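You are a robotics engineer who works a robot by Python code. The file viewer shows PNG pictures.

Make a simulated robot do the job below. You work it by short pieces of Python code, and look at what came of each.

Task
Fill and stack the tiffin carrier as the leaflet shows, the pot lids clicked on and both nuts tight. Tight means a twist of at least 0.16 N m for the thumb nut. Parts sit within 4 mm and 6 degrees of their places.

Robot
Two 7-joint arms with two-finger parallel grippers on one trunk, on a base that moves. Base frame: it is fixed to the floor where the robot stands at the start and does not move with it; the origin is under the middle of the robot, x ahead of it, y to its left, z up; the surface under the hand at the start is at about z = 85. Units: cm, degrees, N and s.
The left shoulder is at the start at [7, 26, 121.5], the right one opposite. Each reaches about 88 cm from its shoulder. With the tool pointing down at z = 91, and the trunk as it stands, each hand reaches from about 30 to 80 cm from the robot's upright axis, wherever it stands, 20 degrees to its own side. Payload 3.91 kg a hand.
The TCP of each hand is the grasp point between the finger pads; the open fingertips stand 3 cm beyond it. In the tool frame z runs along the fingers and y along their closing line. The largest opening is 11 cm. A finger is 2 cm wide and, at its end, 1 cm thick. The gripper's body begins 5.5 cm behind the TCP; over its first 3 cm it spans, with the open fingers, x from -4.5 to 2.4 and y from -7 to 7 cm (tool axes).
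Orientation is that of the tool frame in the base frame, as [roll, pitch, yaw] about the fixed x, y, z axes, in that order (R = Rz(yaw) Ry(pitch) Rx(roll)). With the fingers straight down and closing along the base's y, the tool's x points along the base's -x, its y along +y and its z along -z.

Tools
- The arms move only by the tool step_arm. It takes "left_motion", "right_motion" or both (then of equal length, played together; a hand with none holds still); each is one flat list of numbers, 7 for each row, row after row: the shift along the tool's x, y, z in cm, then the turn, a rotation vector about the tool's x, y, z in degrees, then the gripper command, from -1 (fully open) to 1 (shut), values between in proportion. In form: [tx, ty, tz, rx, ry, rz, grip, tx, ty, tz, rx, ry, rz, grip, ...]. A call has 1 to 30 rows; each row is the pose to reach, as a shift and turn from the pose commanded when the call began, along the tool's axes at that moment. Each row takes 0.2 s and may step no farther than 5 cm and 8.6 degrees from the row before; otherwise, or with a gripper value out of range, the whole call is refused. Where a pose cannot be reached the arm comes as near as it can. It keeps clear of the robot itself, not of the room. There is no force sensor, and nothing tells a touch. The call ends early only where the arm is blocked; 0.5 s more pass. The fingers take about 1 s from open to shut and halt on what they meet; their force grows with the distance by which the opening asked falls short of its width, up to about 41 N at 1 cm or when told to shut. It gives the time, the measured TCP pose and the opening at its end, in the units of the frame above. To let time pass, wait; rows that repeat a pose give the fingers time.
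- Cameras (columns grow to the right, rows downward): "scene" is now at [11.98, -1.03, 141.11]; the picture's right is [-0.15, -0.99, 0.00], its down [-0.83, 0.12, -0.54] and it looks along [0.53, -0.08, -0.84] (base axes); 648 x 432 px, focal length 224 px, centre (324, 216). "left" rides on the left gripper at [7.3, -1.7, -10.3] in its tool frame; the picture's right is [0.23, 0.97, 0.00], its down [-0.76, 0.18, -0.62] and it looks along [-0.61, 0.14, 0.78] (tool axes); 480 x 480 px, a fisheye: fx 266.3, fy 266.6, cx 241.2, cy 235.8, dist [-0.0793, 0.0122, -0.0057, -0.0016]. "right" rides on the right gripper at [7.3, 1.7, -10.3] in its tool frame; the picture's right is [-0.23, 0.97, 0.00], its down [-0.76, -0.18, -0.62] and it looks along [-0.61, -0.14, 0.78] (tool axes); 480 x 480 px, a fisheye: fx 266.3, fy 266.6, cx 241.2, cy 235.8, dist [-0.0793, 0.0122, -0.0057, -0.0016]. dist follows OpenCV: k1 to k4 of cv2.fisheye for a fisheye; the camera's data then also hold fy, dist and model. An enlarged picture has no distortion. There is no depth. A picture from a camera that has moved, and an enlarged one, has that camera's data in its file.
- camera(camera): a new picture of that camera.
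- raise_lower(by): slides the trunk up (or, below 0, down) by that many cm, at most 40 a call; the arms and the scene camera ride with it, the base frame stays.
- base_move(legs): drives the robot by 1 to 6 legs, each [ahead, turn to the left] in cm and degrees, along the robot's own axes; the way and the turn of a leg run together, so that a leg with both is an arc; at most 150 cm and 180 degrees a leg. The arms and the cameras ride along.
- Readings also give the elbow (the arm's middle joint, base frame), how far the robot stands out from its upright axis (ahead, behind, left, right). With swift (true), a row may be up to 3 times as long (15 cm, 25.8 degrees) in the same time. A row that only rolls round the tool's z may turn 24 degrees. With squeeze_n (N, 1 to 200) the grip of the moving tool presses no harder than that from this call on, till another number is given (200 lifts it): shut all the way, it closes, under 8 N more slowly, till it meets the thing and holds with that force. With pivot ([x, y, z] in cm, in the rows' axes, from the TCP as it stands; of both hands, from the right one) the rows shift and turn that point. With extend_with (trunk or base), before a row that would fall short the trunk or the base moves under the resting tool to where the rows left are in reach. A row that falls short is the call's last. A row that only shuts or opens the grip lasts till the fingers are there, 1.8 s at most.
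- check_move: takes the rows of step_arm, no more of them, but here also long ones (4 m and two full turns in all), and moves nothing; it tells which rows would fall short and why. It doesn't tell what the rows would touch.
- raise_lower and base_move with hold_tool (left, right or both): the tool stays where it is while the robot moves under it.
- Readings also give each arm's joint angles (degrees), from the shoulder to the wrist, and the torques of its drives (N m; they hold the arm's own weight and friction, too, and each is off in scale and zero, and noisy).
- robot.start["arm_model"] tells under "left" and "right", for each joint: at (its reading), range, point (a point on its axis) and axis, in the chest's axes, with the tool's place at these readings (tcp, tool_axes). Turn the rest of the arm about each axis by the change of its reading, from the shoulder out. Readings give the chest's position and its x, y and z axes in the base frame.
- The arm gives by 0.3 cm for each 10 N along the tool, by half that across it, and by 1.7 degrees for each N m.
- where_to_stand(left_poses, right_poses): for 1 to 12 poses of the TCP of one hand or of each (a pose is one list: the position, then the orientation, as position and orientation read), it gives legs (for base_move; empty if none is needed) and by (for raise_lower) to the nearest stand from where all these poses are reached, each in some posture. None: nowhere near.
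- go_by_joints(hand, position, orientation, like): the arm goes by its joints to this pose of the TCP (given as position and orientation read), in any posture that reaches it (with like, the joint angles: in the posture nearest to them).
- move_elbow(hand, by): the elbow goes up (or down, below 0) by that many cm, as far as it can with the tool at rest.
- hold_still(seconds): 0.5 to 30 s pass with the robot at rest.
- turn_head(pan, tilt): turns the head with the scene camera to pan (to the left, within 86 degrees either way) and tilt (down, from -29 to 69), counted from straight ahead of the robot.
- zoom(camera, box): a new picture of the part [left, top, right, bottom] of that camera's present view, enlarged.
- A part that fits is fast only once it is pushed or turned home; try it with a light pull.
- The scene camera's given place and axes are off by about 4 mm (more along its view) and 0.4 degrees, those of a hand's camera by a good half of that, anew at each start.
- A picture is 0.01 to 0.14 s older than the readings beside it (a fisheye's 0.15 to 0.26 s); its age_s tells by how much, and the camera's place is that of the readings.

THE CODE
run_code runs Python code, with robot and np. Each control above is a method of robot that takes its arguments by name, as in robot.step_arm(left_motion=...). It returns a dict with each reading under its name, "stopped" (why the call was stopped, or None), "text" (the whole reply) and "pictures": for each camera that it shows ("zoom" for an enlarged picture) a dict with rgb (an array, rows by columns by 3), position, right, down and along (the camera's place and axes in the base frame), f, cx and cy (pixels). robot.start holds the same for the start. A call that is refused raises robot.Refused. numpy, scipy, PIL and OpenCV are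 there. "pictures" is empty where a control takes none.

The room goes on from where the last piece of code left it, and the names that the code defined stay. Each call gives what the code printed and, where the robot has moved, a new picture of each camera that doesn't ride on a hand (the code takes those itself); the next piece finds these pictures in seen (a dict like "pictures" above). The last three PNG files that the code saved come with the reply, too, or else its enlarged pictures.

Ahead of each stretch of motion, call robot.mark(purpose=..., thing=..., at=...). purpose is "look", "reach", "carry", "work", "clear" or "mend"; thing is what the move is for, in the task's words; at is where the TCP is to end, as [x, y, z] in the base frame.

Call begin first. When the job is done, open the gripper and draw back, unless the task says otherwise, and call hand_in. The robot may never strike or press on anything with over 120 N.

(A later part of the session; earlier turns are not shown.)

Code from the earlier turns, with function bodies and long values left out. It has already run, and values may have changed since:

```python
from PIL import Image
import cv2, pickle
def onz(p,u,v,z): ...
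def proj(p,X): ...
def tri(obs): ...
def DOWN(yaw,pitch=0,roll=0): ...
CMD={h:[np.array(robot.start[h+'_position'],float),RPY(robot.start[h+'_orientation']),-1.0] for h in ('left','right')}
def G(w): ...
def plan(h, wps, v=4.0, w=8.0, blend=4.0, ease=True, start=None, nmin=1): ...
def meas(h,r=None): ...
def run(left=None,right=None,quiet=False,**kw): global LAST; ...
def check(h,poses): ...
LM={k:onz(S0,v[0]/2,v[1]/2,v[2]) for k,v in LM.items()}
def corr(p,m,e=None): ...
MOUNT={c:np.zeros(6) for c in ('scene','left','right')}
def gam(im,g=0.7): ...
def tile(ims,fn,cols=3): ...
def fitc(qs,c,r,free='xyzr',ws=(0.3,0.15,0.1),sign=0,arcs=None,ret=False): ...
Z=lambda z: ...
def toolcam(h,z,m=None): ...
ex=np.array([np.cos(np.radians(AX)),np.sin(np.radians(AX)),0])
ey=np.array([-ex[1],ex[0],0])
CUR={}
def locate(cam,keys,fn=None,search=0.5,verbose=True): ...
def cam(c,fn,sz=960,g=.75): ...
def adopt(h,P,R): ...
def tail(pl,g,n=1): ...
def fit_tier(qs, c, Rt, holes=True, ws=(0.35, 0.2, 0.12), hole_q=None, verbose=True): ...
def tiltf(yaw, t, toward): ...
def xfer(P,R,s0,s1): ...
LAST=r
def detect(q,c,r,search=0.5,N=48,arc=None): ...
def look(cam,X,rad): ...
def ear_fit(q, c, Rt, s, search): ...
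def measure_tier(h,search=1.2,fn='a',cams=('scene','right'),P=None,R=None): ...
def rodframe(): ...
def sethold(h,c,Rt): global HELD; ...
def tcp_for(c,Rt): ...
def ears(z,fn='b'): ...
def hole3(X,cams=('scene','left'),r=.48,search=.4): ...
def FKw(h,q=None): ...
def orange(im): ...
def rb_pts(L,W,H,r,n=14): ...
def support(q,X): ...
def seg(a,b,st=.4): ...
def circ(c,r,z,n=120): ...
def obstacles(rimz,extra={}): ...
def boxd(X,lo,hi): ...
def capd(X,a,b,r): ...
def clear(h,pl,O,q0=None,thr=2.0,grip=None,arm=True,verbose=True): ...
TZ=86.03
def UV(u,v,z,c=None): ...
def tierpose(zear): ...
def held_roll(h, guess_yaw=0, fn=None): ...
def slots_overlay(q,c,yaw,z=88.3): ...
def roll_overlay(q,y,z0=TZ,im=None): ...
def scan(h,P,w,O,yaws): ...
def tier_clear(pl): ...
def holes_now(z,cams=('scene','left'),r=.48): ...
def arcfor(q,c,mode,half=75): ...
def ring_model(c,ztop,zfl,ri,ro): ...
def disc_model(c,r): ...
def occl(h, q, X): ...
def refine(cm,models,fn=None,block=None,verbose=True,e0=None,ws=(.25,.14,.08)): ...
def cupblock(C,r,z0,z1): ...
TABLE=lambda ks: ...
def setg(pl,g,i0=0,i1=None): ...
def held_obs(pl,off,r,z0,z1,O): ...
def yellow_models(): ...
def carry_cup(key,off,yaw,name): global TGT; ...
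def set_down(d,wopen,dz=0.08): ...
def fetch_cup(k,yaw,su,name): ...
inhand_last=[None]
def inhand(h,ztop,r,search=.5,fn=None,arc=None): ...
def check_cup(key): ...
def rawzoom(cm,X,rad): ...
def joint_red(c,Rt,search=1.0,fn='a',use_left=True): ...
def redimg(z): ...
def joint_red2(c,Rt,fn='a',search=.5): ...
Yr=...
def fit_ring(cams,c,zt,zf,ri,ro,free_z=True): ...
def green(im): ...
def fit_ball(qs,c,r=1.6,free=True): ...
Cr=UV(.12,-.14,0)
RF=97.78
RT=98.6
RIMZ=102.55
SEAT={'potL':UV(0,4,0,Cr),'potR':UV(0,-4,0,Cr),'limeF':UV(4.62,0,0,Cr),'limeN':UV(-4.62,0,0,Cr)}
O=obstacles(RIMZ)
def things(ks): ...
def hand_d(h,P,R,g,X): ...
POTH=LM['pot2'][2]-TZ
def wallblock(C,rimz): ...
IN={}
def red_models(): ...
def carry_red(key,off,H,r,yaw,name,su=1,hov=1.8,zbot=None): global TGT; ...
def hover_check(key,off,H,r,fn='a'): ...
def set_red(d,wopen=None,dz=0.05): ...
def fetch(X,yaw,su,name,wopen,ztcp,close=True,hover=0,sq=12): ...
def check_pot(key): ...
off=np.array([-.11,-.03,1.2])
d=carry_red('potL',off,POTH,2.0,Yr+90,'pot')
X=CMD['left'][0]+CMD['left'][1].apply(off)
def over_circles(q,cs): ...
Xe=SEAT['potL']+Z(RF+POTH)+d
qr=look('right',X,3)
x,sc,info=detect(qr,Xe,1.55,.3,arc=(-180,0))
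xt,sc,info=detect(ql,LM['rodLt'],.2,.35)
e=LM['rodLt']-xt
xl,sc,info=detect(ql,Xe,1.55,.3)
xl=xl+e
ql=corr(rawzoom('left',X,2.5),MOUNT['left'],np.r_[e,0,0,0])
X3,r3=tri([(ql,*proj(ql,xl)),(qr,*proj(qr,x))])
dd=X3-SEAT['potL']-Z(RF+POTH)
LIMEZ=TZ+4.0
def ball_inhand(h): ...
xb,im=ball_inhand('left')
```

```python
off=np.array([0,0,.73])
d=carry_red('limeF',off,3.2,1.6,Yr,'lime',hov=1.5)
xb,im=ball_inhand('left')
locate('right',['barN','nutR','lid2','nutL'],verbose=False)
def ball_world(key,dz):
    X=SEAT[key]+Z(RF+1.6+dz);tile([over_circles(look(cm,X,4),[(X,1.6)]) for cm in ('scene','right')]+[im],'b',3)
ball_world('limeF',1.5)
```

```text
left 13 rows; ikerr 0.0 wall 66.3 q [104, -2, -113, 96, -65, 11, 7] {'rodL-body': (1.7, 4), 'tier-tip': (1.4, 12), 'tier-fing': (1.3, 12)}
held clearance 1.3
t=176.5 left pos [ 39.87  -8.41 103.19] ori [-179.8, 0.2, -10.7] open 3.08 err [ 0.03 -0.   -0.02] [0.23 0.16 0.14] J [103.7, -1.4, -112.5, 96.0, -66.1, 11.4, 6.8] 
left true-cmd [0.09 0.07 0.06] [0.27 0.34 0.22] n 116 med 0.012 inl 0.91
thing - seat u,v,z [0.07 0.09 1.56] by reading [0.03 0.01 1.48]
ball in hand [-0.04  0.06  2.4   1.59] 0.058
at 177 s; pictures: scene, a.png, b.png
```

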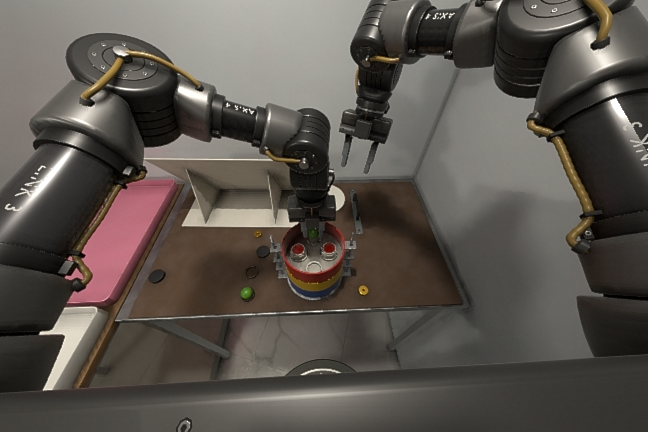

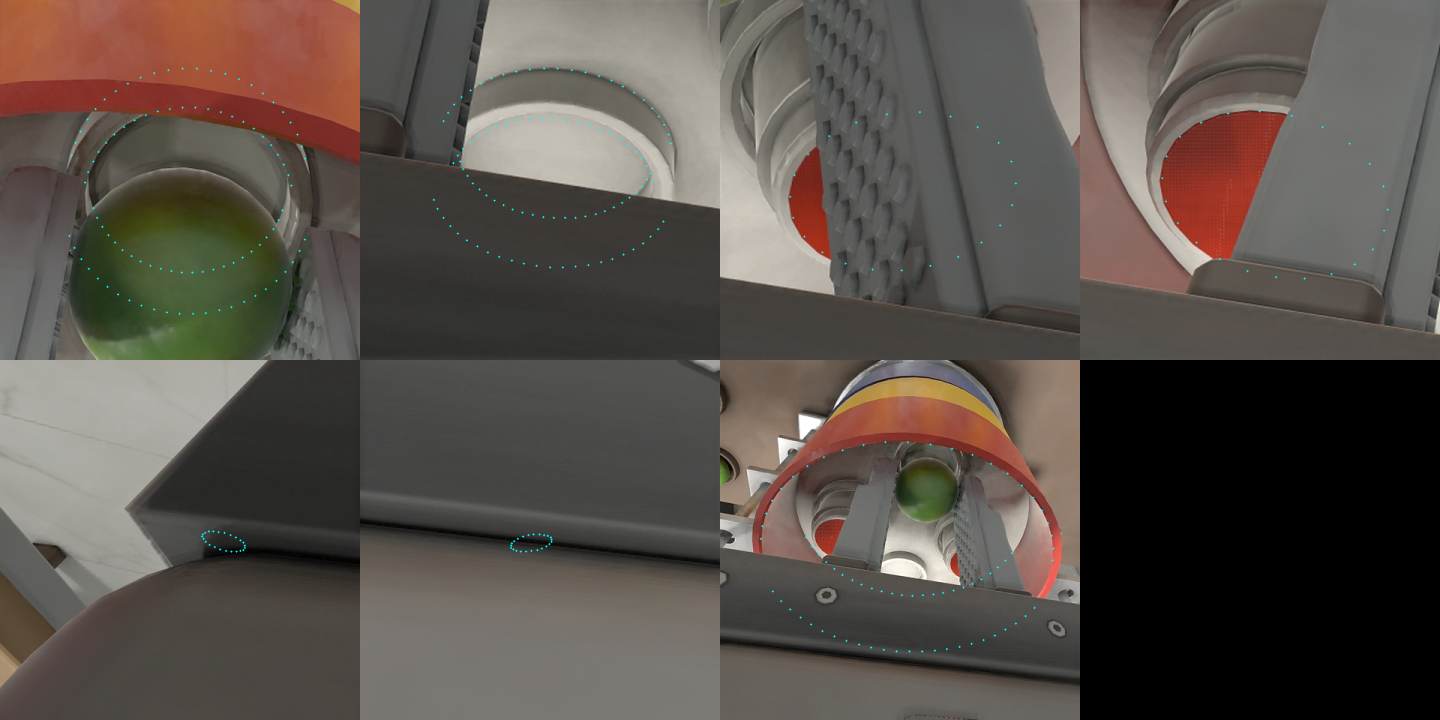

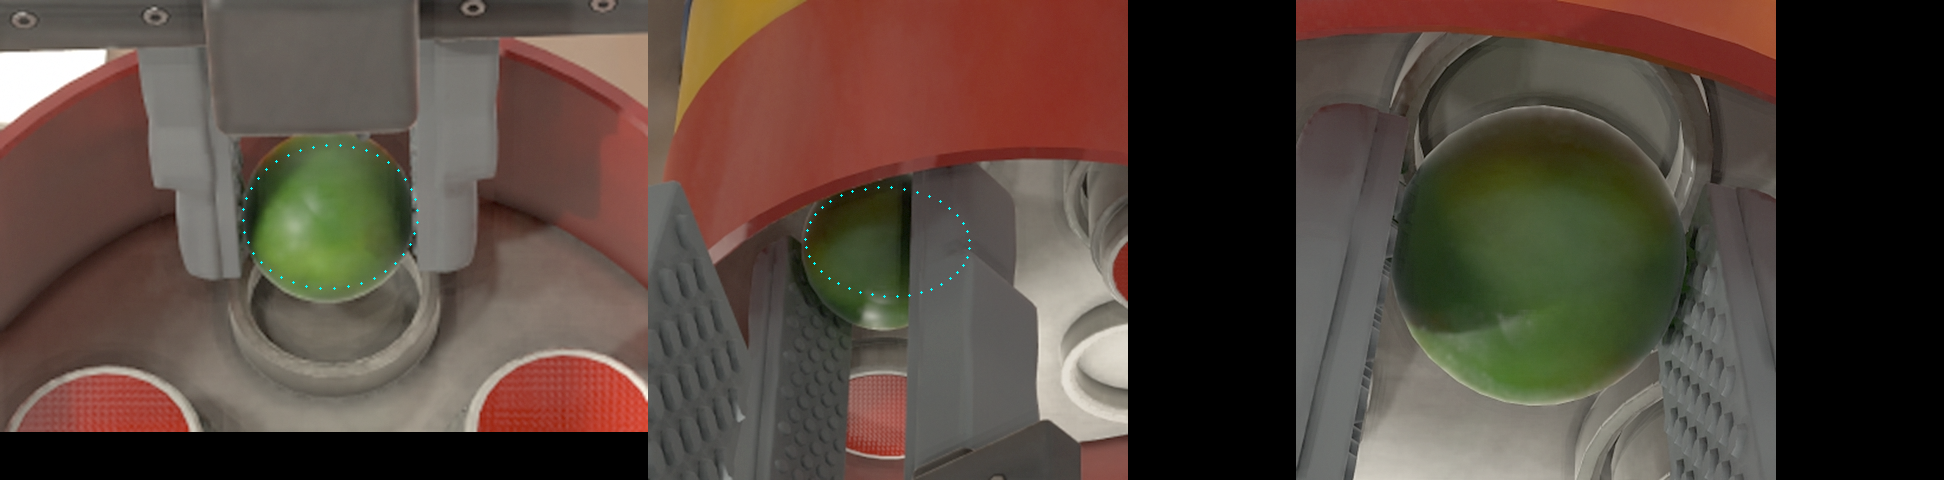

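```python
set_red(0.03*ex+0.05*ey+Z(1.5),3.9,0.02)
fetch(LM['lime2'],Yr,-1,'lime',4.6,LIMEZ,sq=10)
IN['limeF']=np.r_[SEAT['limeF']+Z(RF+1.6),1.6]
locate('scene',['rodLt','rodRt','nutR','barN','nutL','lid2'],verbose=False)
X=SEAT['limeF']+Z(RF+1.6);qq=look('scene',Cr+Z(100),9);x,e=fit_ball([look('scene',X,3)],X,1.58,False);print('limeF',onz(qq,*proj(qq,x[:3]),RF+1.6)-X,e)
if 2.8<LAST['left_opening']<3.3:
    d=carry_red('limeN',off,3.2,1.6,Yr,'lime',su=-1,hov=1.5)
    xb,im=ball_inhand('left');locate('right',['barN','nutR','lid2','nutL'],verbose=False);ball_world('limeN',1.5)
tile([gam(qq['rgb'])],'c',1)
```

```text
t=178.0 left pos [ 39.87  -8.48 101.77] ori [-179.9, 0.2, -10.7] open 3.89 err [ 0.07 -0.03  0.04] [0.14 0.18 0.14] J [102.0, -1.8, -113.4, 95.3, -65.5, 10.1, 6.4] 
left 15 rows; ikerr 0.0 wall 66.4 q [86, 27, -120, 124, -65, -21, 3] {'tier-tip': (1.2, 0), 'tier-fing': (1.2, 0)}
t=183.0 left pos [32.89 12.82 90.04] ori [-179.7, 0.3, -10.8] open 3.11 err [-0.09 -0.05  0.01] [0.35 0.24 0.04] J [85.8, 26.9, -120.3, 124.2, -64.7, -20.5, 3.4] 
limeF [ 0.06 -0.05  0.  ] 0.012
left 12 rows; ikerr 0.0 wall 65.8 q [103, -2, -108, 115, -68, 4, 26] {'tier-tip': (1.6, 11), 'tier-fing': (1.5, 11)}
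held clearance 1.6
t=185.9 left pos [ 30.76  -6.66 103.29] ori [-179.8, 0.2, -10.8] open 3.11 err [-0.    0.01  0.08] [0.23 0.16 0.04] J [103.5, -2.1, -108.7, 115.1, -67.0, 4.5, 25.5] 
left true-cmd [0.15 0.18 0.06] [-0.67  1.3   0.02] n 303 med 0.014 inl 0.83
thing - seat u,v,z [0.1  0.2  1.56] by reading [-0.01  0.01  1.58]
ball in hand [-0.21  0.06  2.86  1.59] 0.016
at 186 s; pictures: scene, a.png, b.png, c.png
```

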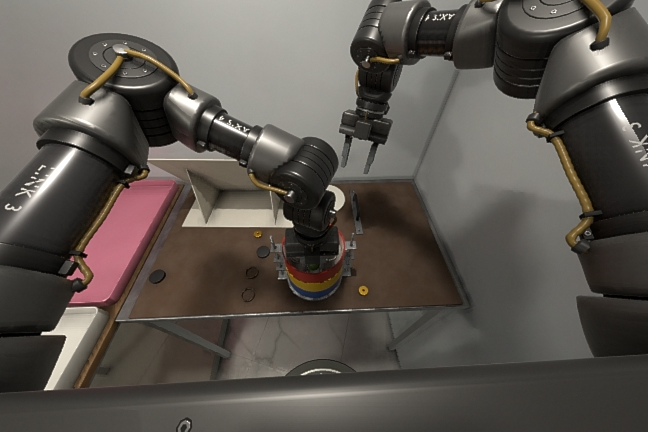

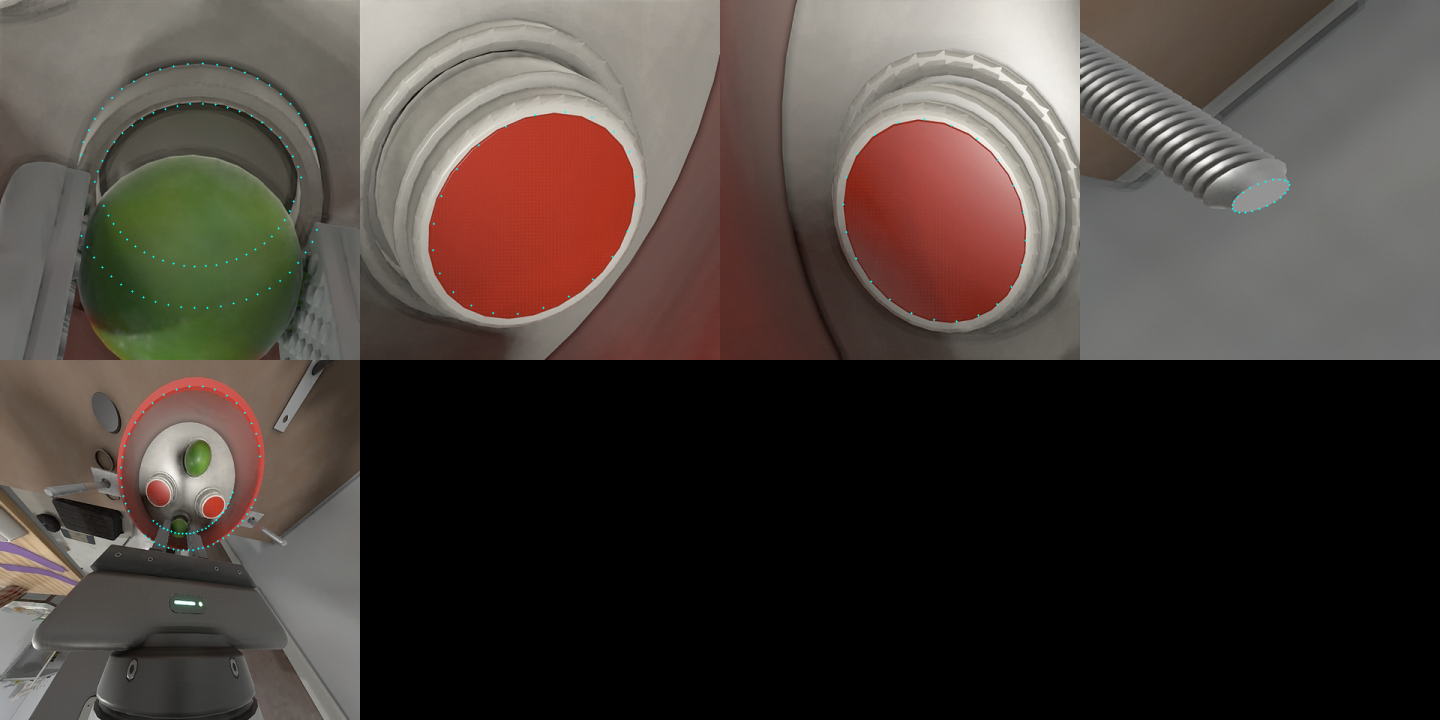

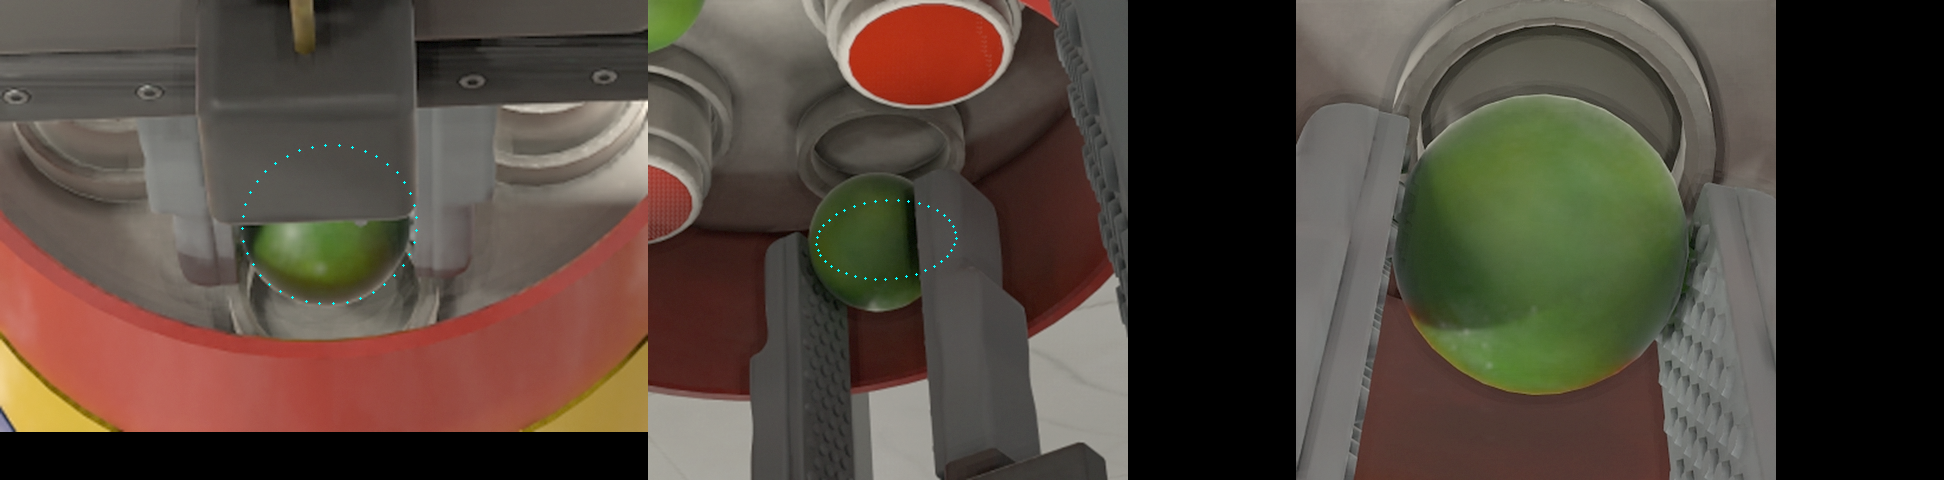

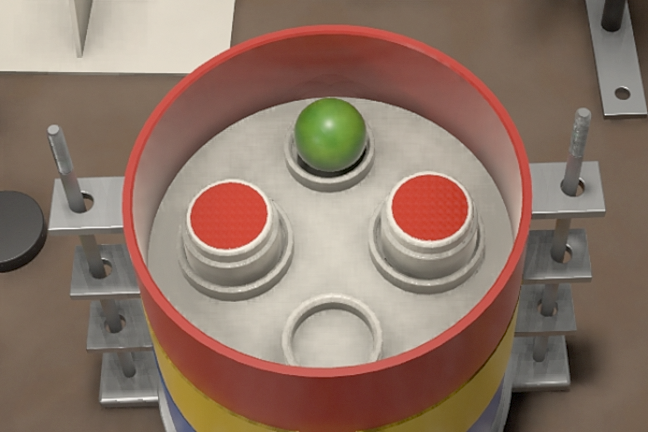

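```python
import inspect
set_red(0.1*ex+0.13*ey+Z(1.52),3.9,0.02)
IN['limeN']=np.r_[SEAT['limeN']+Z(RF+1.6),1.6]
print(CMD['left'][0],meas('left'))
```

```text
t=187.2 left pos [ 30.83  -6.75 101.67] ori [-179.8, 0.2, -10.8] open 3.88 err [ 0.19  0.03 -0.04] [0.23 0.16 0.04] J [101.6, -2.7, -110.0, 114.1, -66.7, 2.7, 24.9] 
[ 30.64  -6.78 101.71] (array([ 30.83,  -6.75, 101.67]), Rotation.from_matrix(array([[ 0.98, -0.19, -0.  ],
                            [-0.19, -0.98,  0.  ],
                            [-0.  , -0.  , -1.  ]])))
at 187 s; pictures: scene
```

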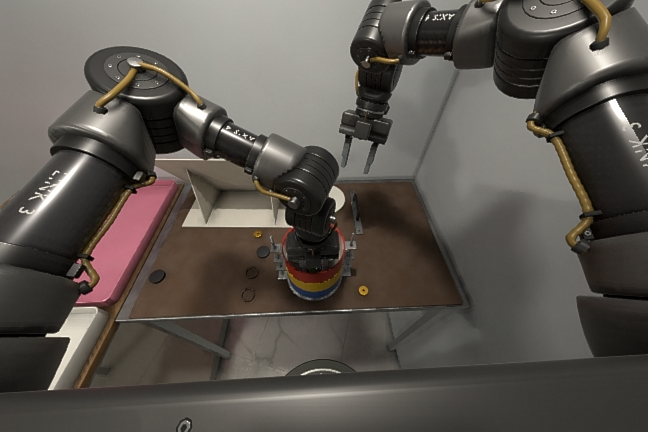

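```python
import os;print(sorted(os.listdir('.'))[:100])
a=look('scene',LM['lid2'],3.5);b=look('scene',LM['lid1'],3.5);c=look('right',Cr*[1,1,0]+Z(100),9)
tile([gam(a['rgb'],.5),gam(b['rgb'],.5)],'a',2);Image.fromarray(gam(c['rgb'])).save('b.png');cam('left','c')
```

```text
['.link', '.mark', '.new', '.shown', 'a.png', 'b.png', 'c.png', 'left.png', 'now.json', 'pics', 'printed.txt', 'right.png', 's.png', 'z0.png', 'z1.png', 'z2.png']
at 187 s; pictures: a.png, b.png, c.png
```

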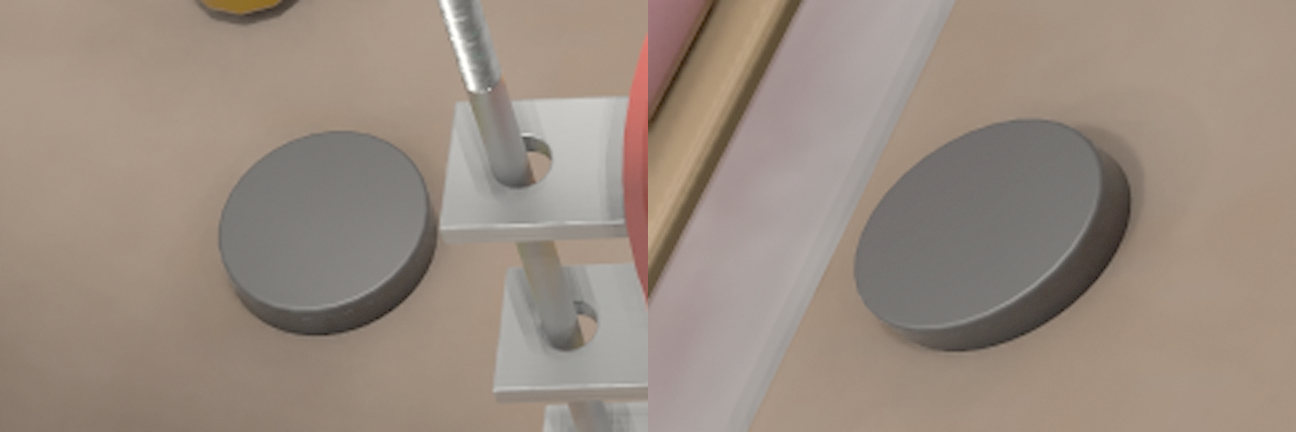

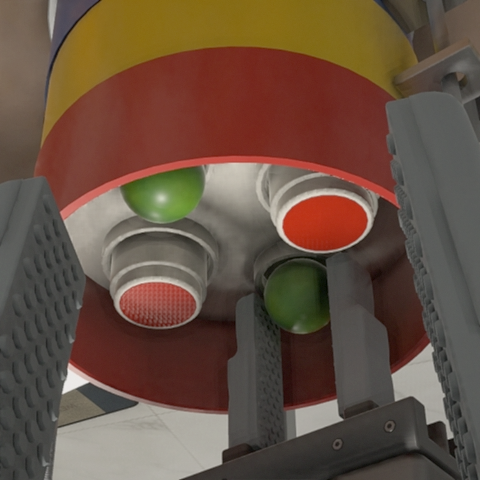

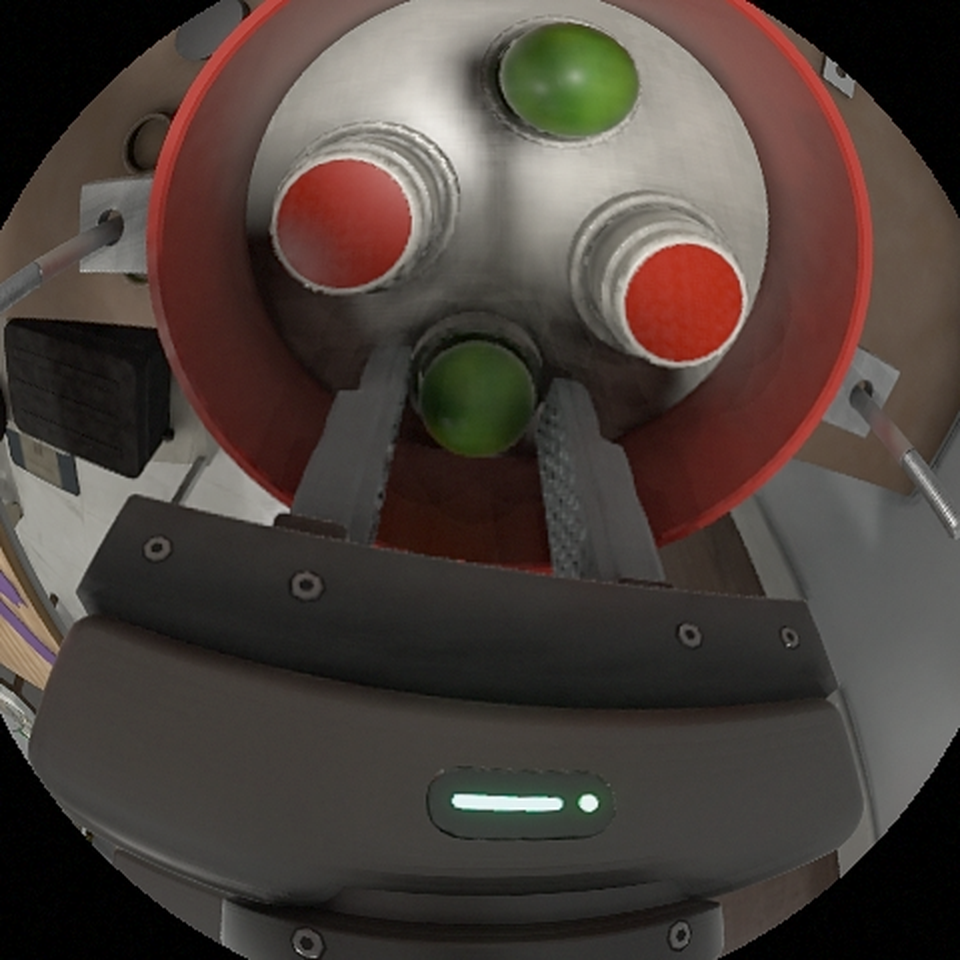

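```python
print(SEAT,IN,O.keys())
for k in ('lid2','lid1'):
    q=look('scene',LM[k],3.2);print(k,fitc([q],LM[k],2.12,'xyr',ws=(.15,.08)),fitc([q],LM[k],2.12,'xy',ws=(.15,.08)))
```

```text
{'potL': array([36.05, -3.61,  0.  ]), 'potR': array([ 34.55, -11.47,   0.  ]), 'limeF': array([39.84, -8.41,  0.  ]), 'limeN': array([30.76, -6.67,  0.  ])} {'potR': array([ 34.58, -11.56, 100.6 ,   1.55]), 'potL': array([ 36.05,  -3.55, 100.6 ,   1.55]), 'limeF': array([39.84, -8.41, 99.38,  1.6 ]), 'limeN': array([30.76, -6.67, 99.38,  1.6 ])} dict_keys(['rodL', 'rodR', 'leaf', 'tier', 'ears'])
lid2 (array([46.34,  7.65, 87.05,  2.11]), (90, 0.009)) (array([46.34,  7.65, 87.05,  2.12]), (90, 0.011))
lid1 (array([44.96, 39.64, 87.03,  2.11]), (90, 0.007)) (array([44.96, 39.64, 87.03,  2.12]), (90, 0.01))
at 187 s; pictures: 1405_zoom.png, 1407_zoom.png
```

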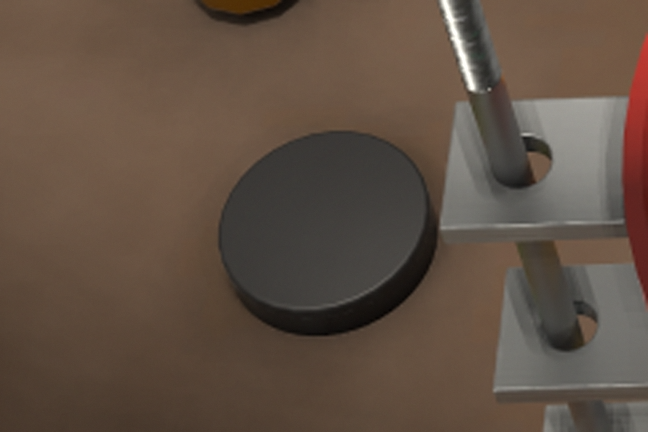

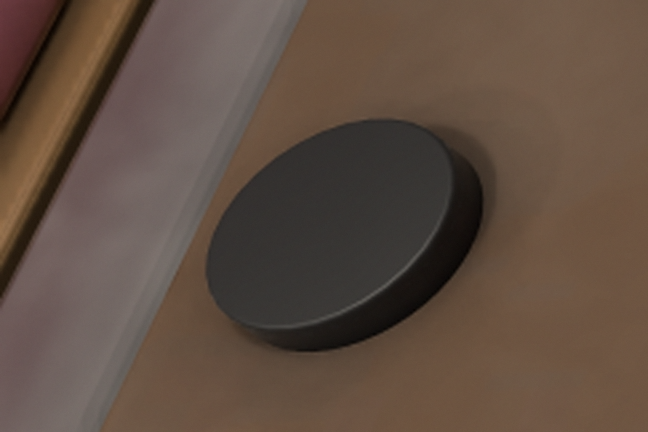

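```python
LM['lid2']=np.array([46.34,7.65,87.05]);LM['lid1']=np.array([44.96,39.64,87.04])
gp=fetch(LM['lid2'],Yr+90,1,'pot lid',5.6,89.25,sq=35)
CUR['left']=None;CUR['right']=None
x,im=inhand('left',89.25-87.05,2.11,.5)
q=look('scene',LM['lid2'],4)
tile([im,gam(q['rgb'],.5)],'a',2);cam('left','b')
```

```text
left 22 rows; ikerr 0.0 wall 65.6 q [86, 21, -116, 92, -63, -5, 71] {'tier-tip': (1.2, 0), 'tier-fing': (1.2, 0)}
t=193.1 left pos [46.39  7.7  89.27] ori [-179.9, 0.0, 79.2] open 4.18 err [0.05 0.05 0.02] [0.02 0.1  0.04] J [85.3, 20.3, -115.8, 91.9, -62.8, -5.2, 70.9] 
in hand [-0.12  0.    2.2 ] 0.8 (75, 0.011) free z [-0.02 -0.01  2.07] (71, 0.009)
at 193 s; pictures: scene, a.png, b.png
```

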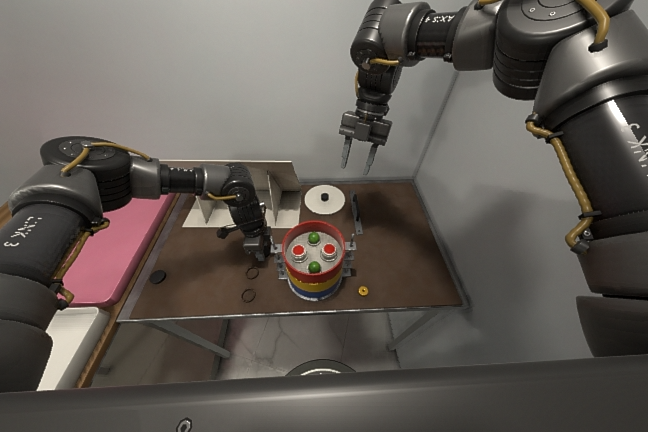

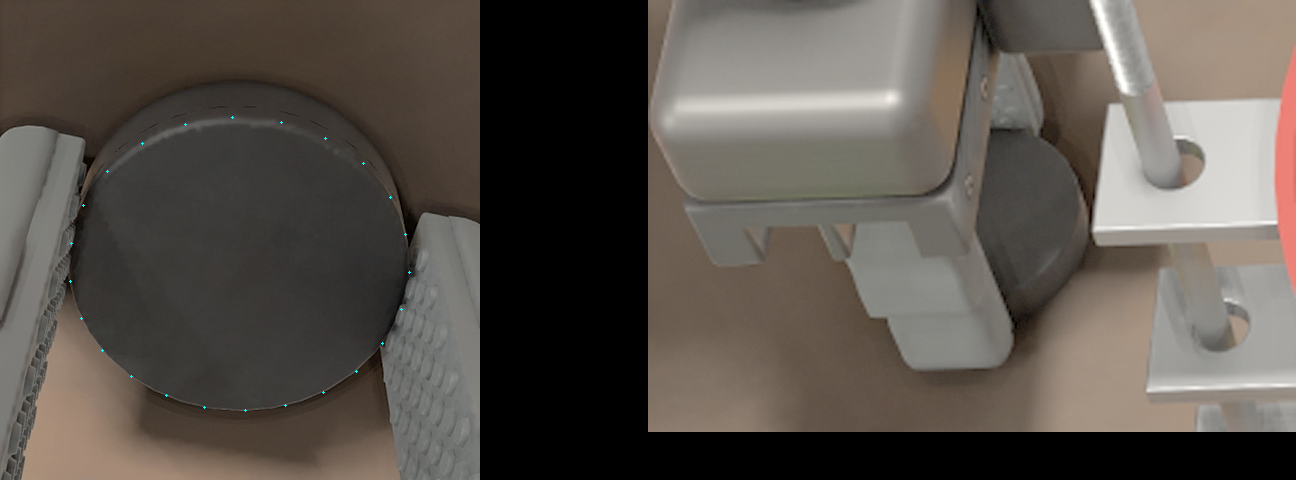

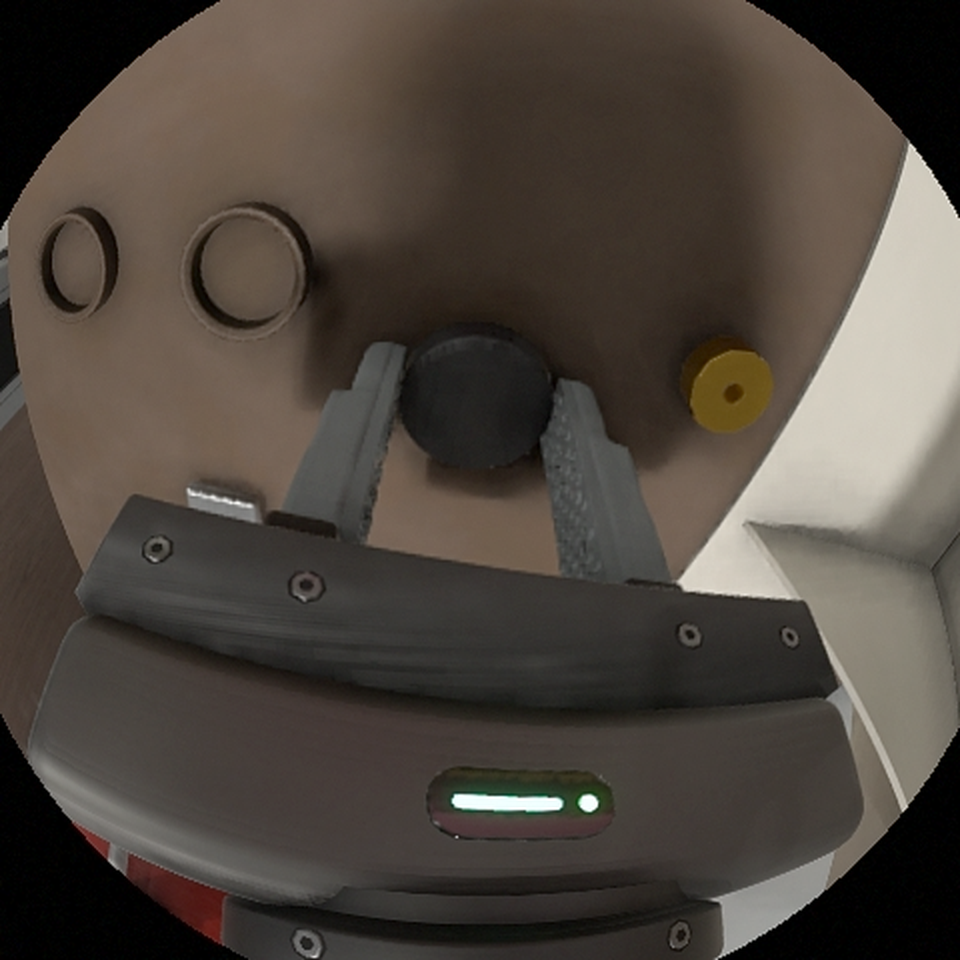

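```python
for k in ('potL','potR'): check_pot(k)
LH=1.03;LOFF=np.array([-0.07,0,2.14])
def carry_lid(key,off,su=1,hov=2.0):
    global TGT
    Rd=DOWN(Yr+90);TGT=IN[key][:3]*[1,1,0]+Z(100.93)-Rd.apply(off);P0=CMD['left'][0];zc=108.4
    robot.mark(purpose='carry',thing='pot lid',at=TGT.round(1).tolist())
    pl=plan('left',[(P0+Z(9),None,None,3),(UV(7*su,13,zc),Rd,None),(UV(6*su,6,zc),None,None),(TGT*[1,1,0]+Z(zc-.3),None,None),(TGT+Z(hov),None,None,2.5)],blend=[3,3,3,1.2])
    w=G(LAST['left_opening']);clear('left',pl,O,grip=w,thr=2);a=clear('left',pl,{k:O[k] for k in ('rodL','rodR','leaf','ears')},grip=w,verbose=False);b=held_obs(pl,off,2.12,off[2],off[2]+LH,O);print('held clearance',b)
    t=check('left',pl)['text']
    if a<0.6 or b<0.6 or 'every row' not in t: print(t);raise RuntimeError('tight')
    run(left=pl)
carry_lid('potR',LOFF)
CUR['left']=None;CUR['right']=None
X=IN['potR'][:3]
ql=look('left',X+Z(.5),3.5);qr=look('right',X+Z(.8),3.5)
Xl=CMD['left'][0]+CMD['left'][1].apply(LOFF)
tile([over_circles(ql,[(X,1.55),(X,1.8),(X-Z(.7),2.0),(Xl,2.11),(Xl-Z(LH),2.11)]),over_circles(qr,[(X,1.55),(X,1.8),(X-Z(.7),2.0),(Xl,2.11),(Xl-Z(LH),2.11)])],'a',2);cam('left','b')
```

```text
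potL off u,v [-0.01  0.05] (90, 0.011) stereo [ 0.02  0.06 -0.05]
potR off u,v [ 0.05 -0.09] (90, 0.01) stereo [ 0.09 -0.09 -0.05]
left 13 rows; ikerr 0.0 wall 63.5 q [100, -5, -102, 100, -75, 8, 104] {'tier-tip': (1.6, 12)}
held clearance 1.3
t=196.1 left pos [ 34.6  -11.48 105.14] ori [-179.8, 0.2, 79.2] open 4.18 err [0.   0.02 0.07] [-0.16  0.23  0.04] J [104.4, -6.1, -107.4, 100.4, -68.7, 10.9, 106.0]
at 196 s; pictures: scene, a.png, b.png
```

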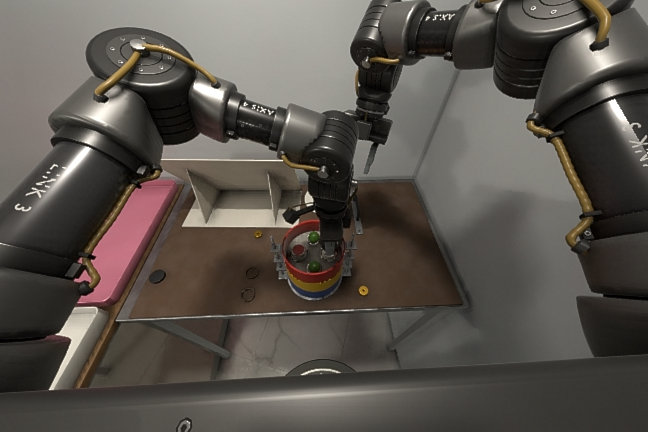

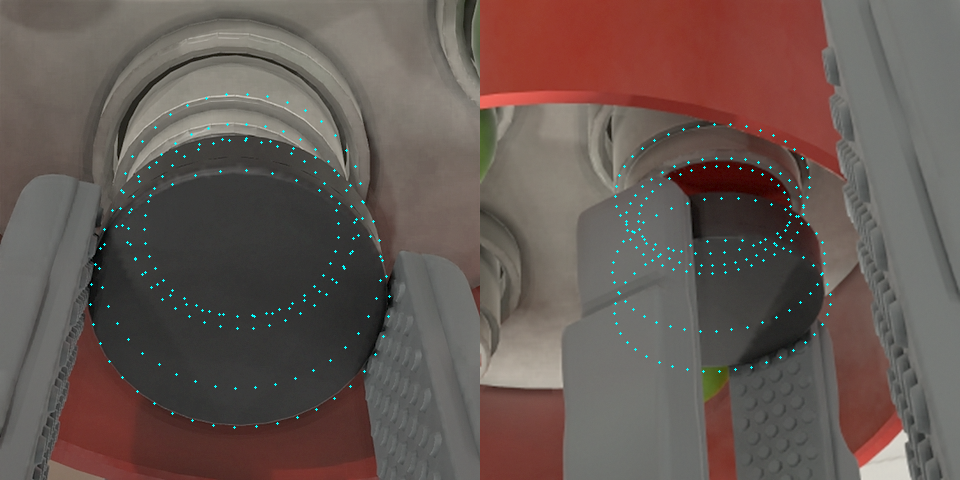

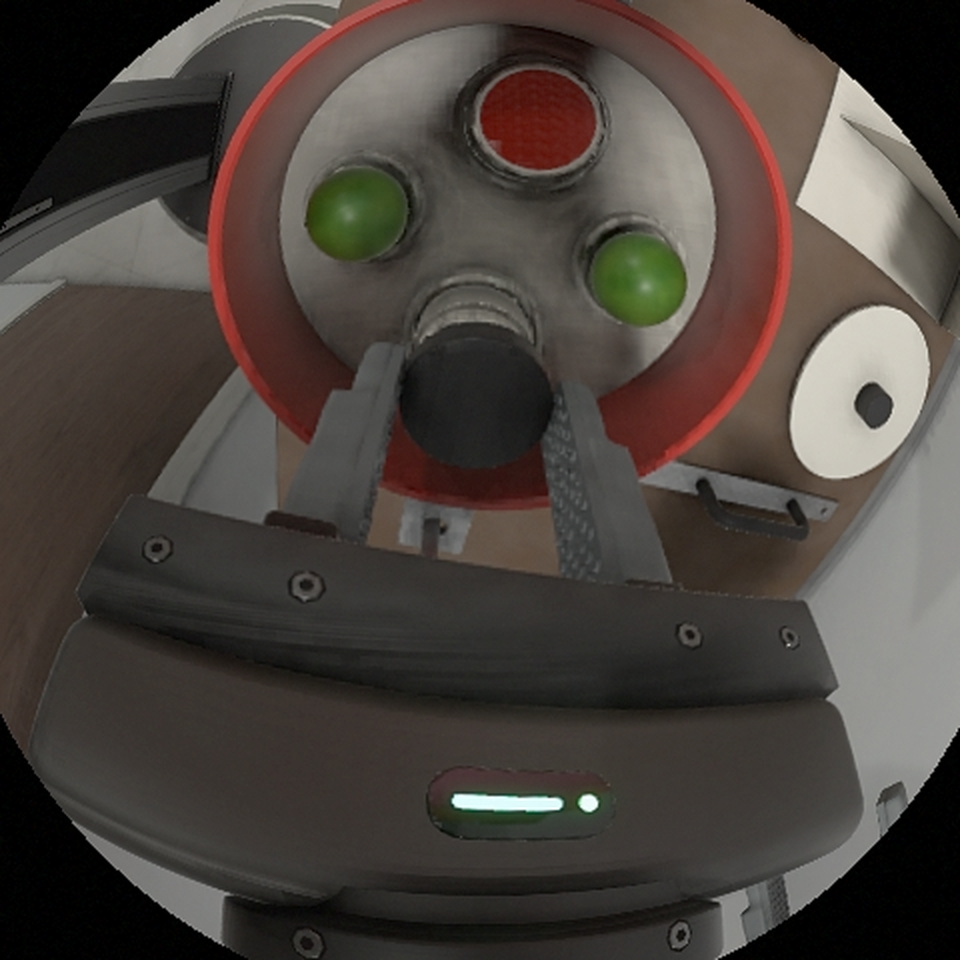

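```python
def lid_check(key,off,done=()):
    X=IN[key][:3];Xl=CMD['left'][0]+CMD['left'][1].apply(off)
    b1=cupblock(Xl,2.12,Xl[2]-LH,Xl[2]);b2=wallblock(Cr,RIMZ)
    def fing(o,Y):
        P,R=meas('left');bad=np.zeros(len(Y),bool)
        for t in np.linspace(0.02,.98,60):
            T=R.inv().apply(o+(Y-o)*t-P);bad|=(np.abs(T[:,0])<1.2)&(np.abs(T[:,1])>2.0)&(np.abs(T[:,1])<3.6)&(T[:,2]<3.1)&(T[:,2]>-6)
        return bad
    M=[(X,2.6,[(X,1.55,'all'),(X-Z(.72),2.0,'near'),(SEAT[key]+Z(RT),2.43,'near')])]
    for k in ('potL','potR'):
        if k!=key: M.append(disc_model(IN[k][:3],1.55) if k not in done else disc_model(IN[k][:3]*[1,1,0]+Z(LTOP),2.11))
    M+=[(LM[k],1.0,[(LM[k],.2,'all')]) for k in ('rodLt','rodRt')]+[(Cr+Z(RIMZ),8.2,[(Cr+Z(RIMZ-.03),8.09,'far'),(Cr+Z(RIMZ-.03),7.69,'near'),(Cr+Z(RF),7.69,'far')])]
    blk=lambda o,Y:b1(o,Y)|b2(o,Y)|fing(o,Y)
    P,R=refine('left',M,'a',block=blk);refine('right',M,'b',block=blk)
    x,im=inhand('left',off[2],2.11,.3);xf=inhand_last[0]
    for nm,o in (('fixed z',x),('free z',xf)):
        d=P+R.apply(o)-X;print(nm,'lid top - pot top u,v,z',np.array([d@ex,d@ey,d[2]]))
    ql=look('left',X+Z(1),3.5);qr=look('right',X+Z(1),3.5);L=P+R.apply(xf)
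    tile([over_circles(q,[(X,1.55),(X-Z(.72),2.0),(L,2.11),(L-Z(LH),2.11)]) for q in (ql,qr)],'c',2)
    return P,R,x,xf,qr
P,R,x,xf,qr=lid_check('potR',LOFF)
```

```text
left true-cmd [ 0.24  0.14 -0.02] [-0.84  1.    0.1 ] n 218 med 0.012 inl 0.88
right true-cmd [0.18 0.13 0.03] [-0.37  0.    0.03] n 147 med 0.016 inl 0.93
in hand [-0.08 -0.    2.14] 0.8 (82, 0.012) free z [-0.02 -0.02  2.06] (81, 0.009)
fixed z lid top - pot top u,v,z [0.18 0.14 2.32]
free z lid top - pot top u,v,z [0.17 0.2  2.39]
at 196 s; pictures: a.png, b.png, c.png
```

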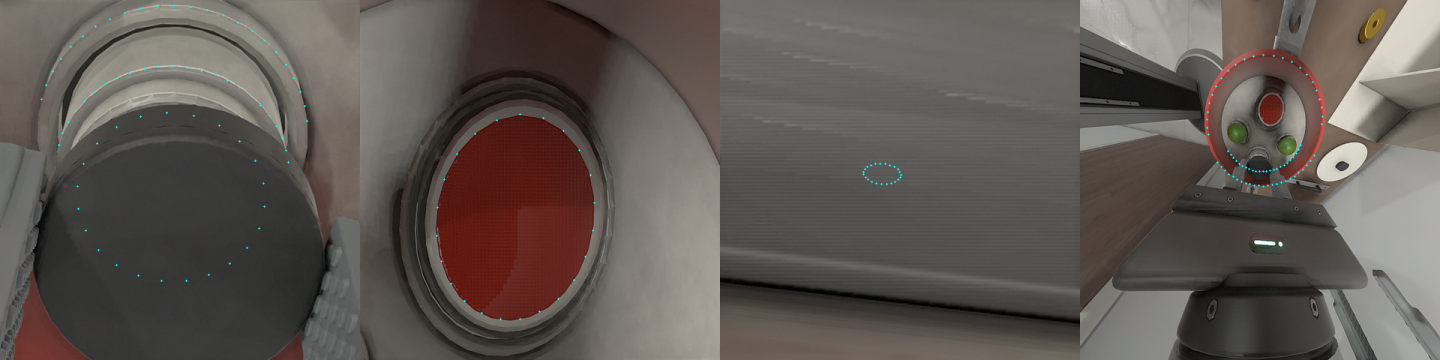

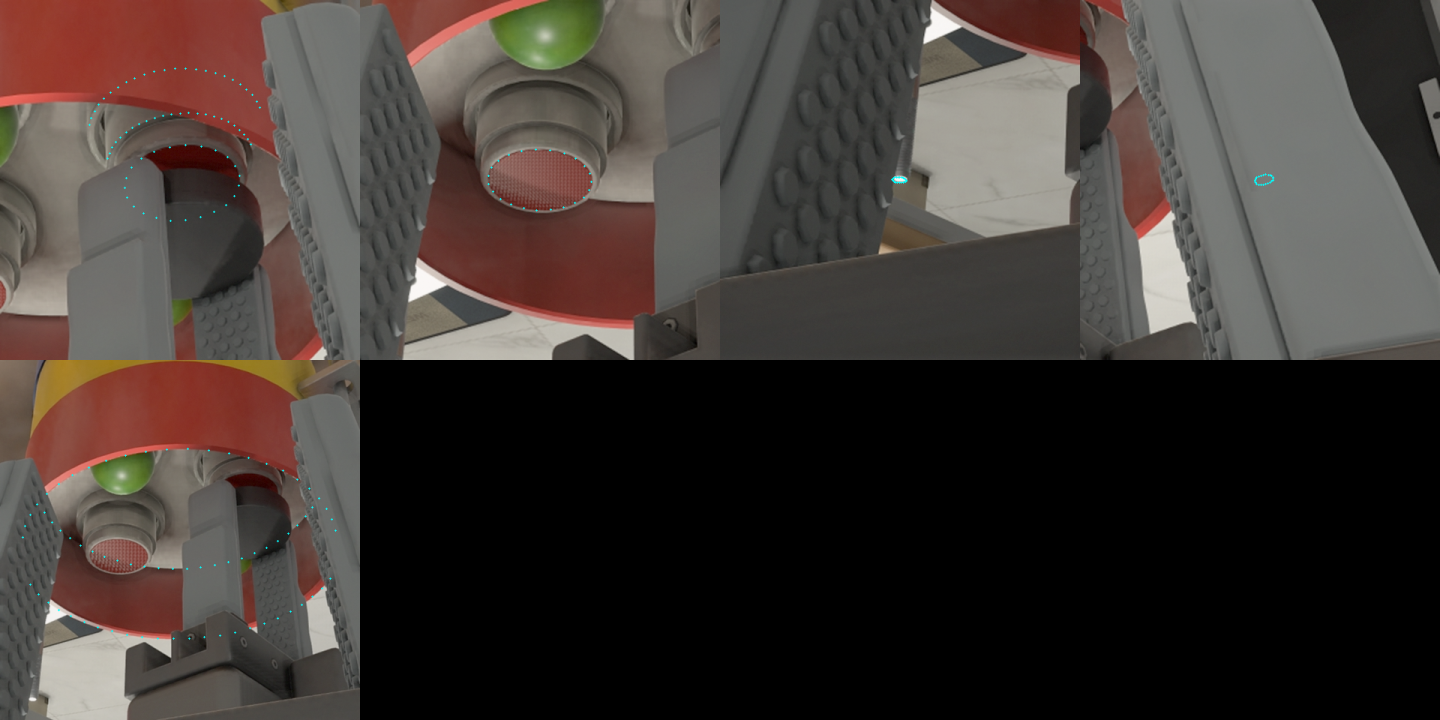

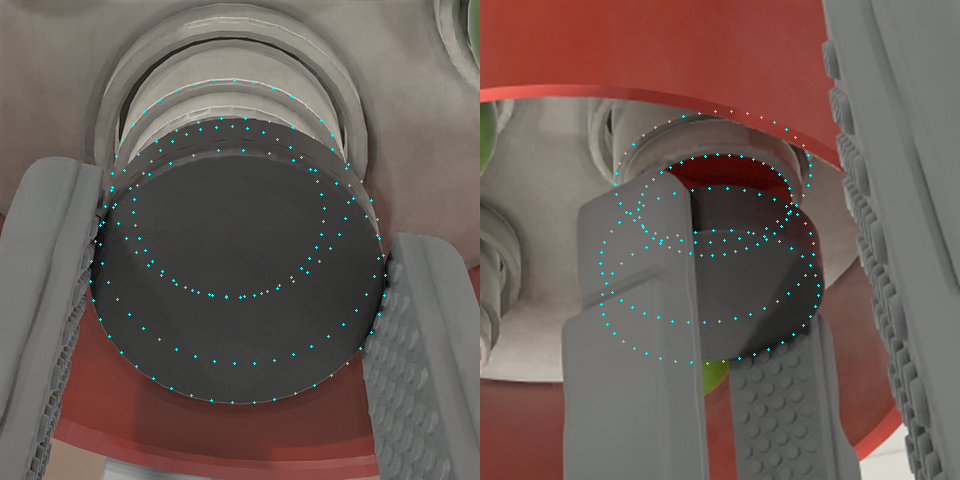

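```python
P0=CMD['left'][0].copy();P1=P0-(0.16*ex+0.16*ey);ZH=P0[2]
robot.mark(purpose='work',thing='pot lid',at=(P1-Z(2.05)).round(1).tolist())
pl=tail(plan('left',[(P1-Z(.6),None,None,.7),(P1-Z(1.2),None,None,.6),(P1-Z(2.05),None,None,.3)],blend=0,ease=False),1.0)
r=run(left=pl);print(r['left_torques'] if 'left_torques' in r else [k for k in r])
CUR['left']=None;CUR['right']=None
X=IN['potR'][:3]
def lidpics(X,fn='a'):
    ql=look('left',X+Z(-.3),3.5);qr=look('right',X+Z(.3),3.5);tile([gam(ql['rgb'],.55),gam(qr['rgb'],.55)],fn,2);return ql,qr
ql1,qr1=lidpics(X);x,im=inhand('left',2.14,2.11,.3)
```

```text
t=197.4 left pos [ 34.49 -11.58 103.03] ori [-179.8, 0.1, 79.3] open 4.18 err [0.08 0.05 0.01] [-0.06  0.22  0.14] J [102.2, -6.9, -108.8, 99.5, -68.1, 8.9, 105.7] 
['stopped', 'text', 't', 'left_position', 'left_orientation', 'left_opening', 'left_joint angles', 'left_joint torques', 'left_elbow', 'right_position', 'right_orientation', 'right_opening', 'right_joint angles', 'right_joint torques', 'right_elbow', "left joints allow a turn about the tool's z of", 'trunk travel left (down, up)', 'robot x, y, heading', 'stands out', 'chest position', 'chest axes', 'head pan, tilt', 'pictures']
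in hand [-0.05 -0.01  2.14] 0.79 (81, 0.007) free z [-0.02 -0.02  2.1 ] (81, 0.005)
at 197 s; pictures: scene, a.png
```

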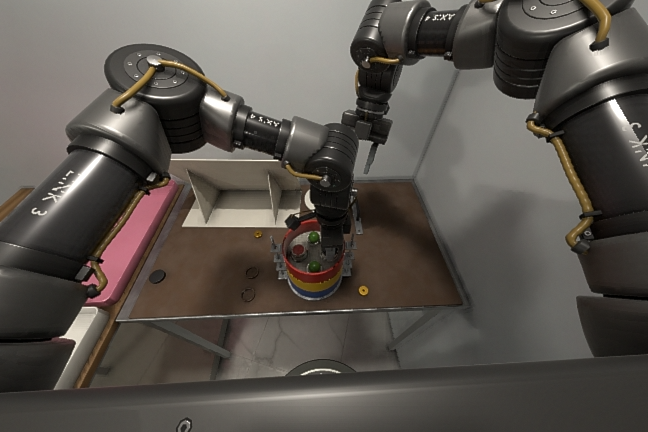

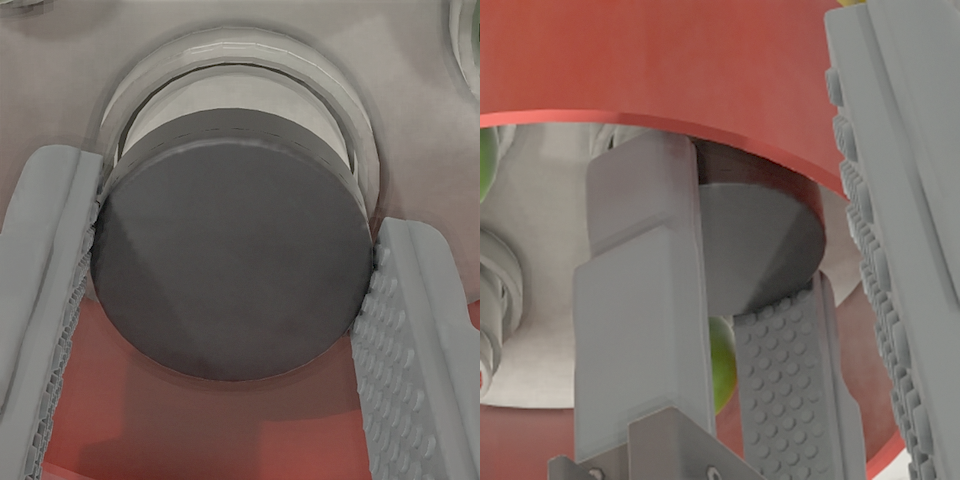

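```python
def wrench(h,t0,r=None):
    r=r or LAST;q=np.array(r[h+'_joint angles']);pts,axs=FKw(h,q);P=np.array(r[h+'_position'])
    J=np.array([np.r_[np.cross(axs[i],(P-pts[i])/100),axs[i]] for i in range(7)])
    dt=np.array(r[h+'_joint torques'])-t0
    F=np.linalg.lstsq(J[:,:3],dt,rcond=None)[0];return F.round(1),dt.round(2)
T0=np.array(LAST['left_joint torques']);print(T0,LAST['text'][-900:])
P1=CMD['left'][0].copy()
r=run(left=tail(plan('left',[(P1-Z(.95),None,None,.32)],ease=False),1.0,2));print(wrench('left',T0))
ql2,qr2=lidpics(X);x,im=inhand('left',2.14,2.11,.3)
```

```text
[18.82  3.36  8.2   1.27  0.56  0.01  0.11] t: 197.4
left_position: [34.49, -11.58, 103.03]
left_orientation: [-179.8, 0.1, 79.3]
left_opening: 4.18
left_joint angles: [102.2, -6.9, -108.8, 99.5, -68.1, 8.9, 105.7]
left_joint torques: [18.82, 3.36, 8.2, 1.27, 0.56, 0.01, 0.11]
left_elbow: [39.19, 10.21, 137.7]
right_position: [48.98, -22.11, 116.79]
right_orientation: [-176.8, 17.4, -34.3]
right_opening: 5.0
right_joint angles: [114.6, 5.4, -124.2, 63.8, -71.6, 53.4, -8.6]
right_joint torques: [31.43, 2.12, 6.37, -5.33, 0.04, 0.28, 0.04]
right_elbow: [29.39, -34.04, 145.28]
left joints allow a turn about the tool's z of: [260.0, -70.0]
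trunk travel left (down, up): [-81.9, 12.1]
robot x, y, heading: [-6.71, -0.05, -10.3]
stands out: [70.0, 28.4, 32.4, 35.3]
chest position: [-7.08, -0.23, 130.92]
chest axes: [[0.9835, -0.1807, -0.0001], [0.1807, 0.9835, -0.0002], [0.0002, 0.0001, 1.0]]
head pan, tilt: [-2.9, 50.1]
t=198.5 left pos [ 34.4  -11.5  102.98] ori [179.9, 0.2, 79.4] open 4.18 err [-0.01  0.13  0.91] [-0.22 -0.06  0.25] J [101.9, -6.9, -108.9, 99.2, -68.1, 8.5, 105.5] 
(array([ -1.5,  -0.7, -18.9]), array([-7.25, -1.5 , -4.13,  1.5 ,  0.63,  0.05,  0.06]))
in hand [-0.06 -0.01  2.14] 0.83 (83, 0.008) free z [-0.03 -0.02  2.1 ] (81, 0.006)
at 199 s; pictures: scene, a.png
```

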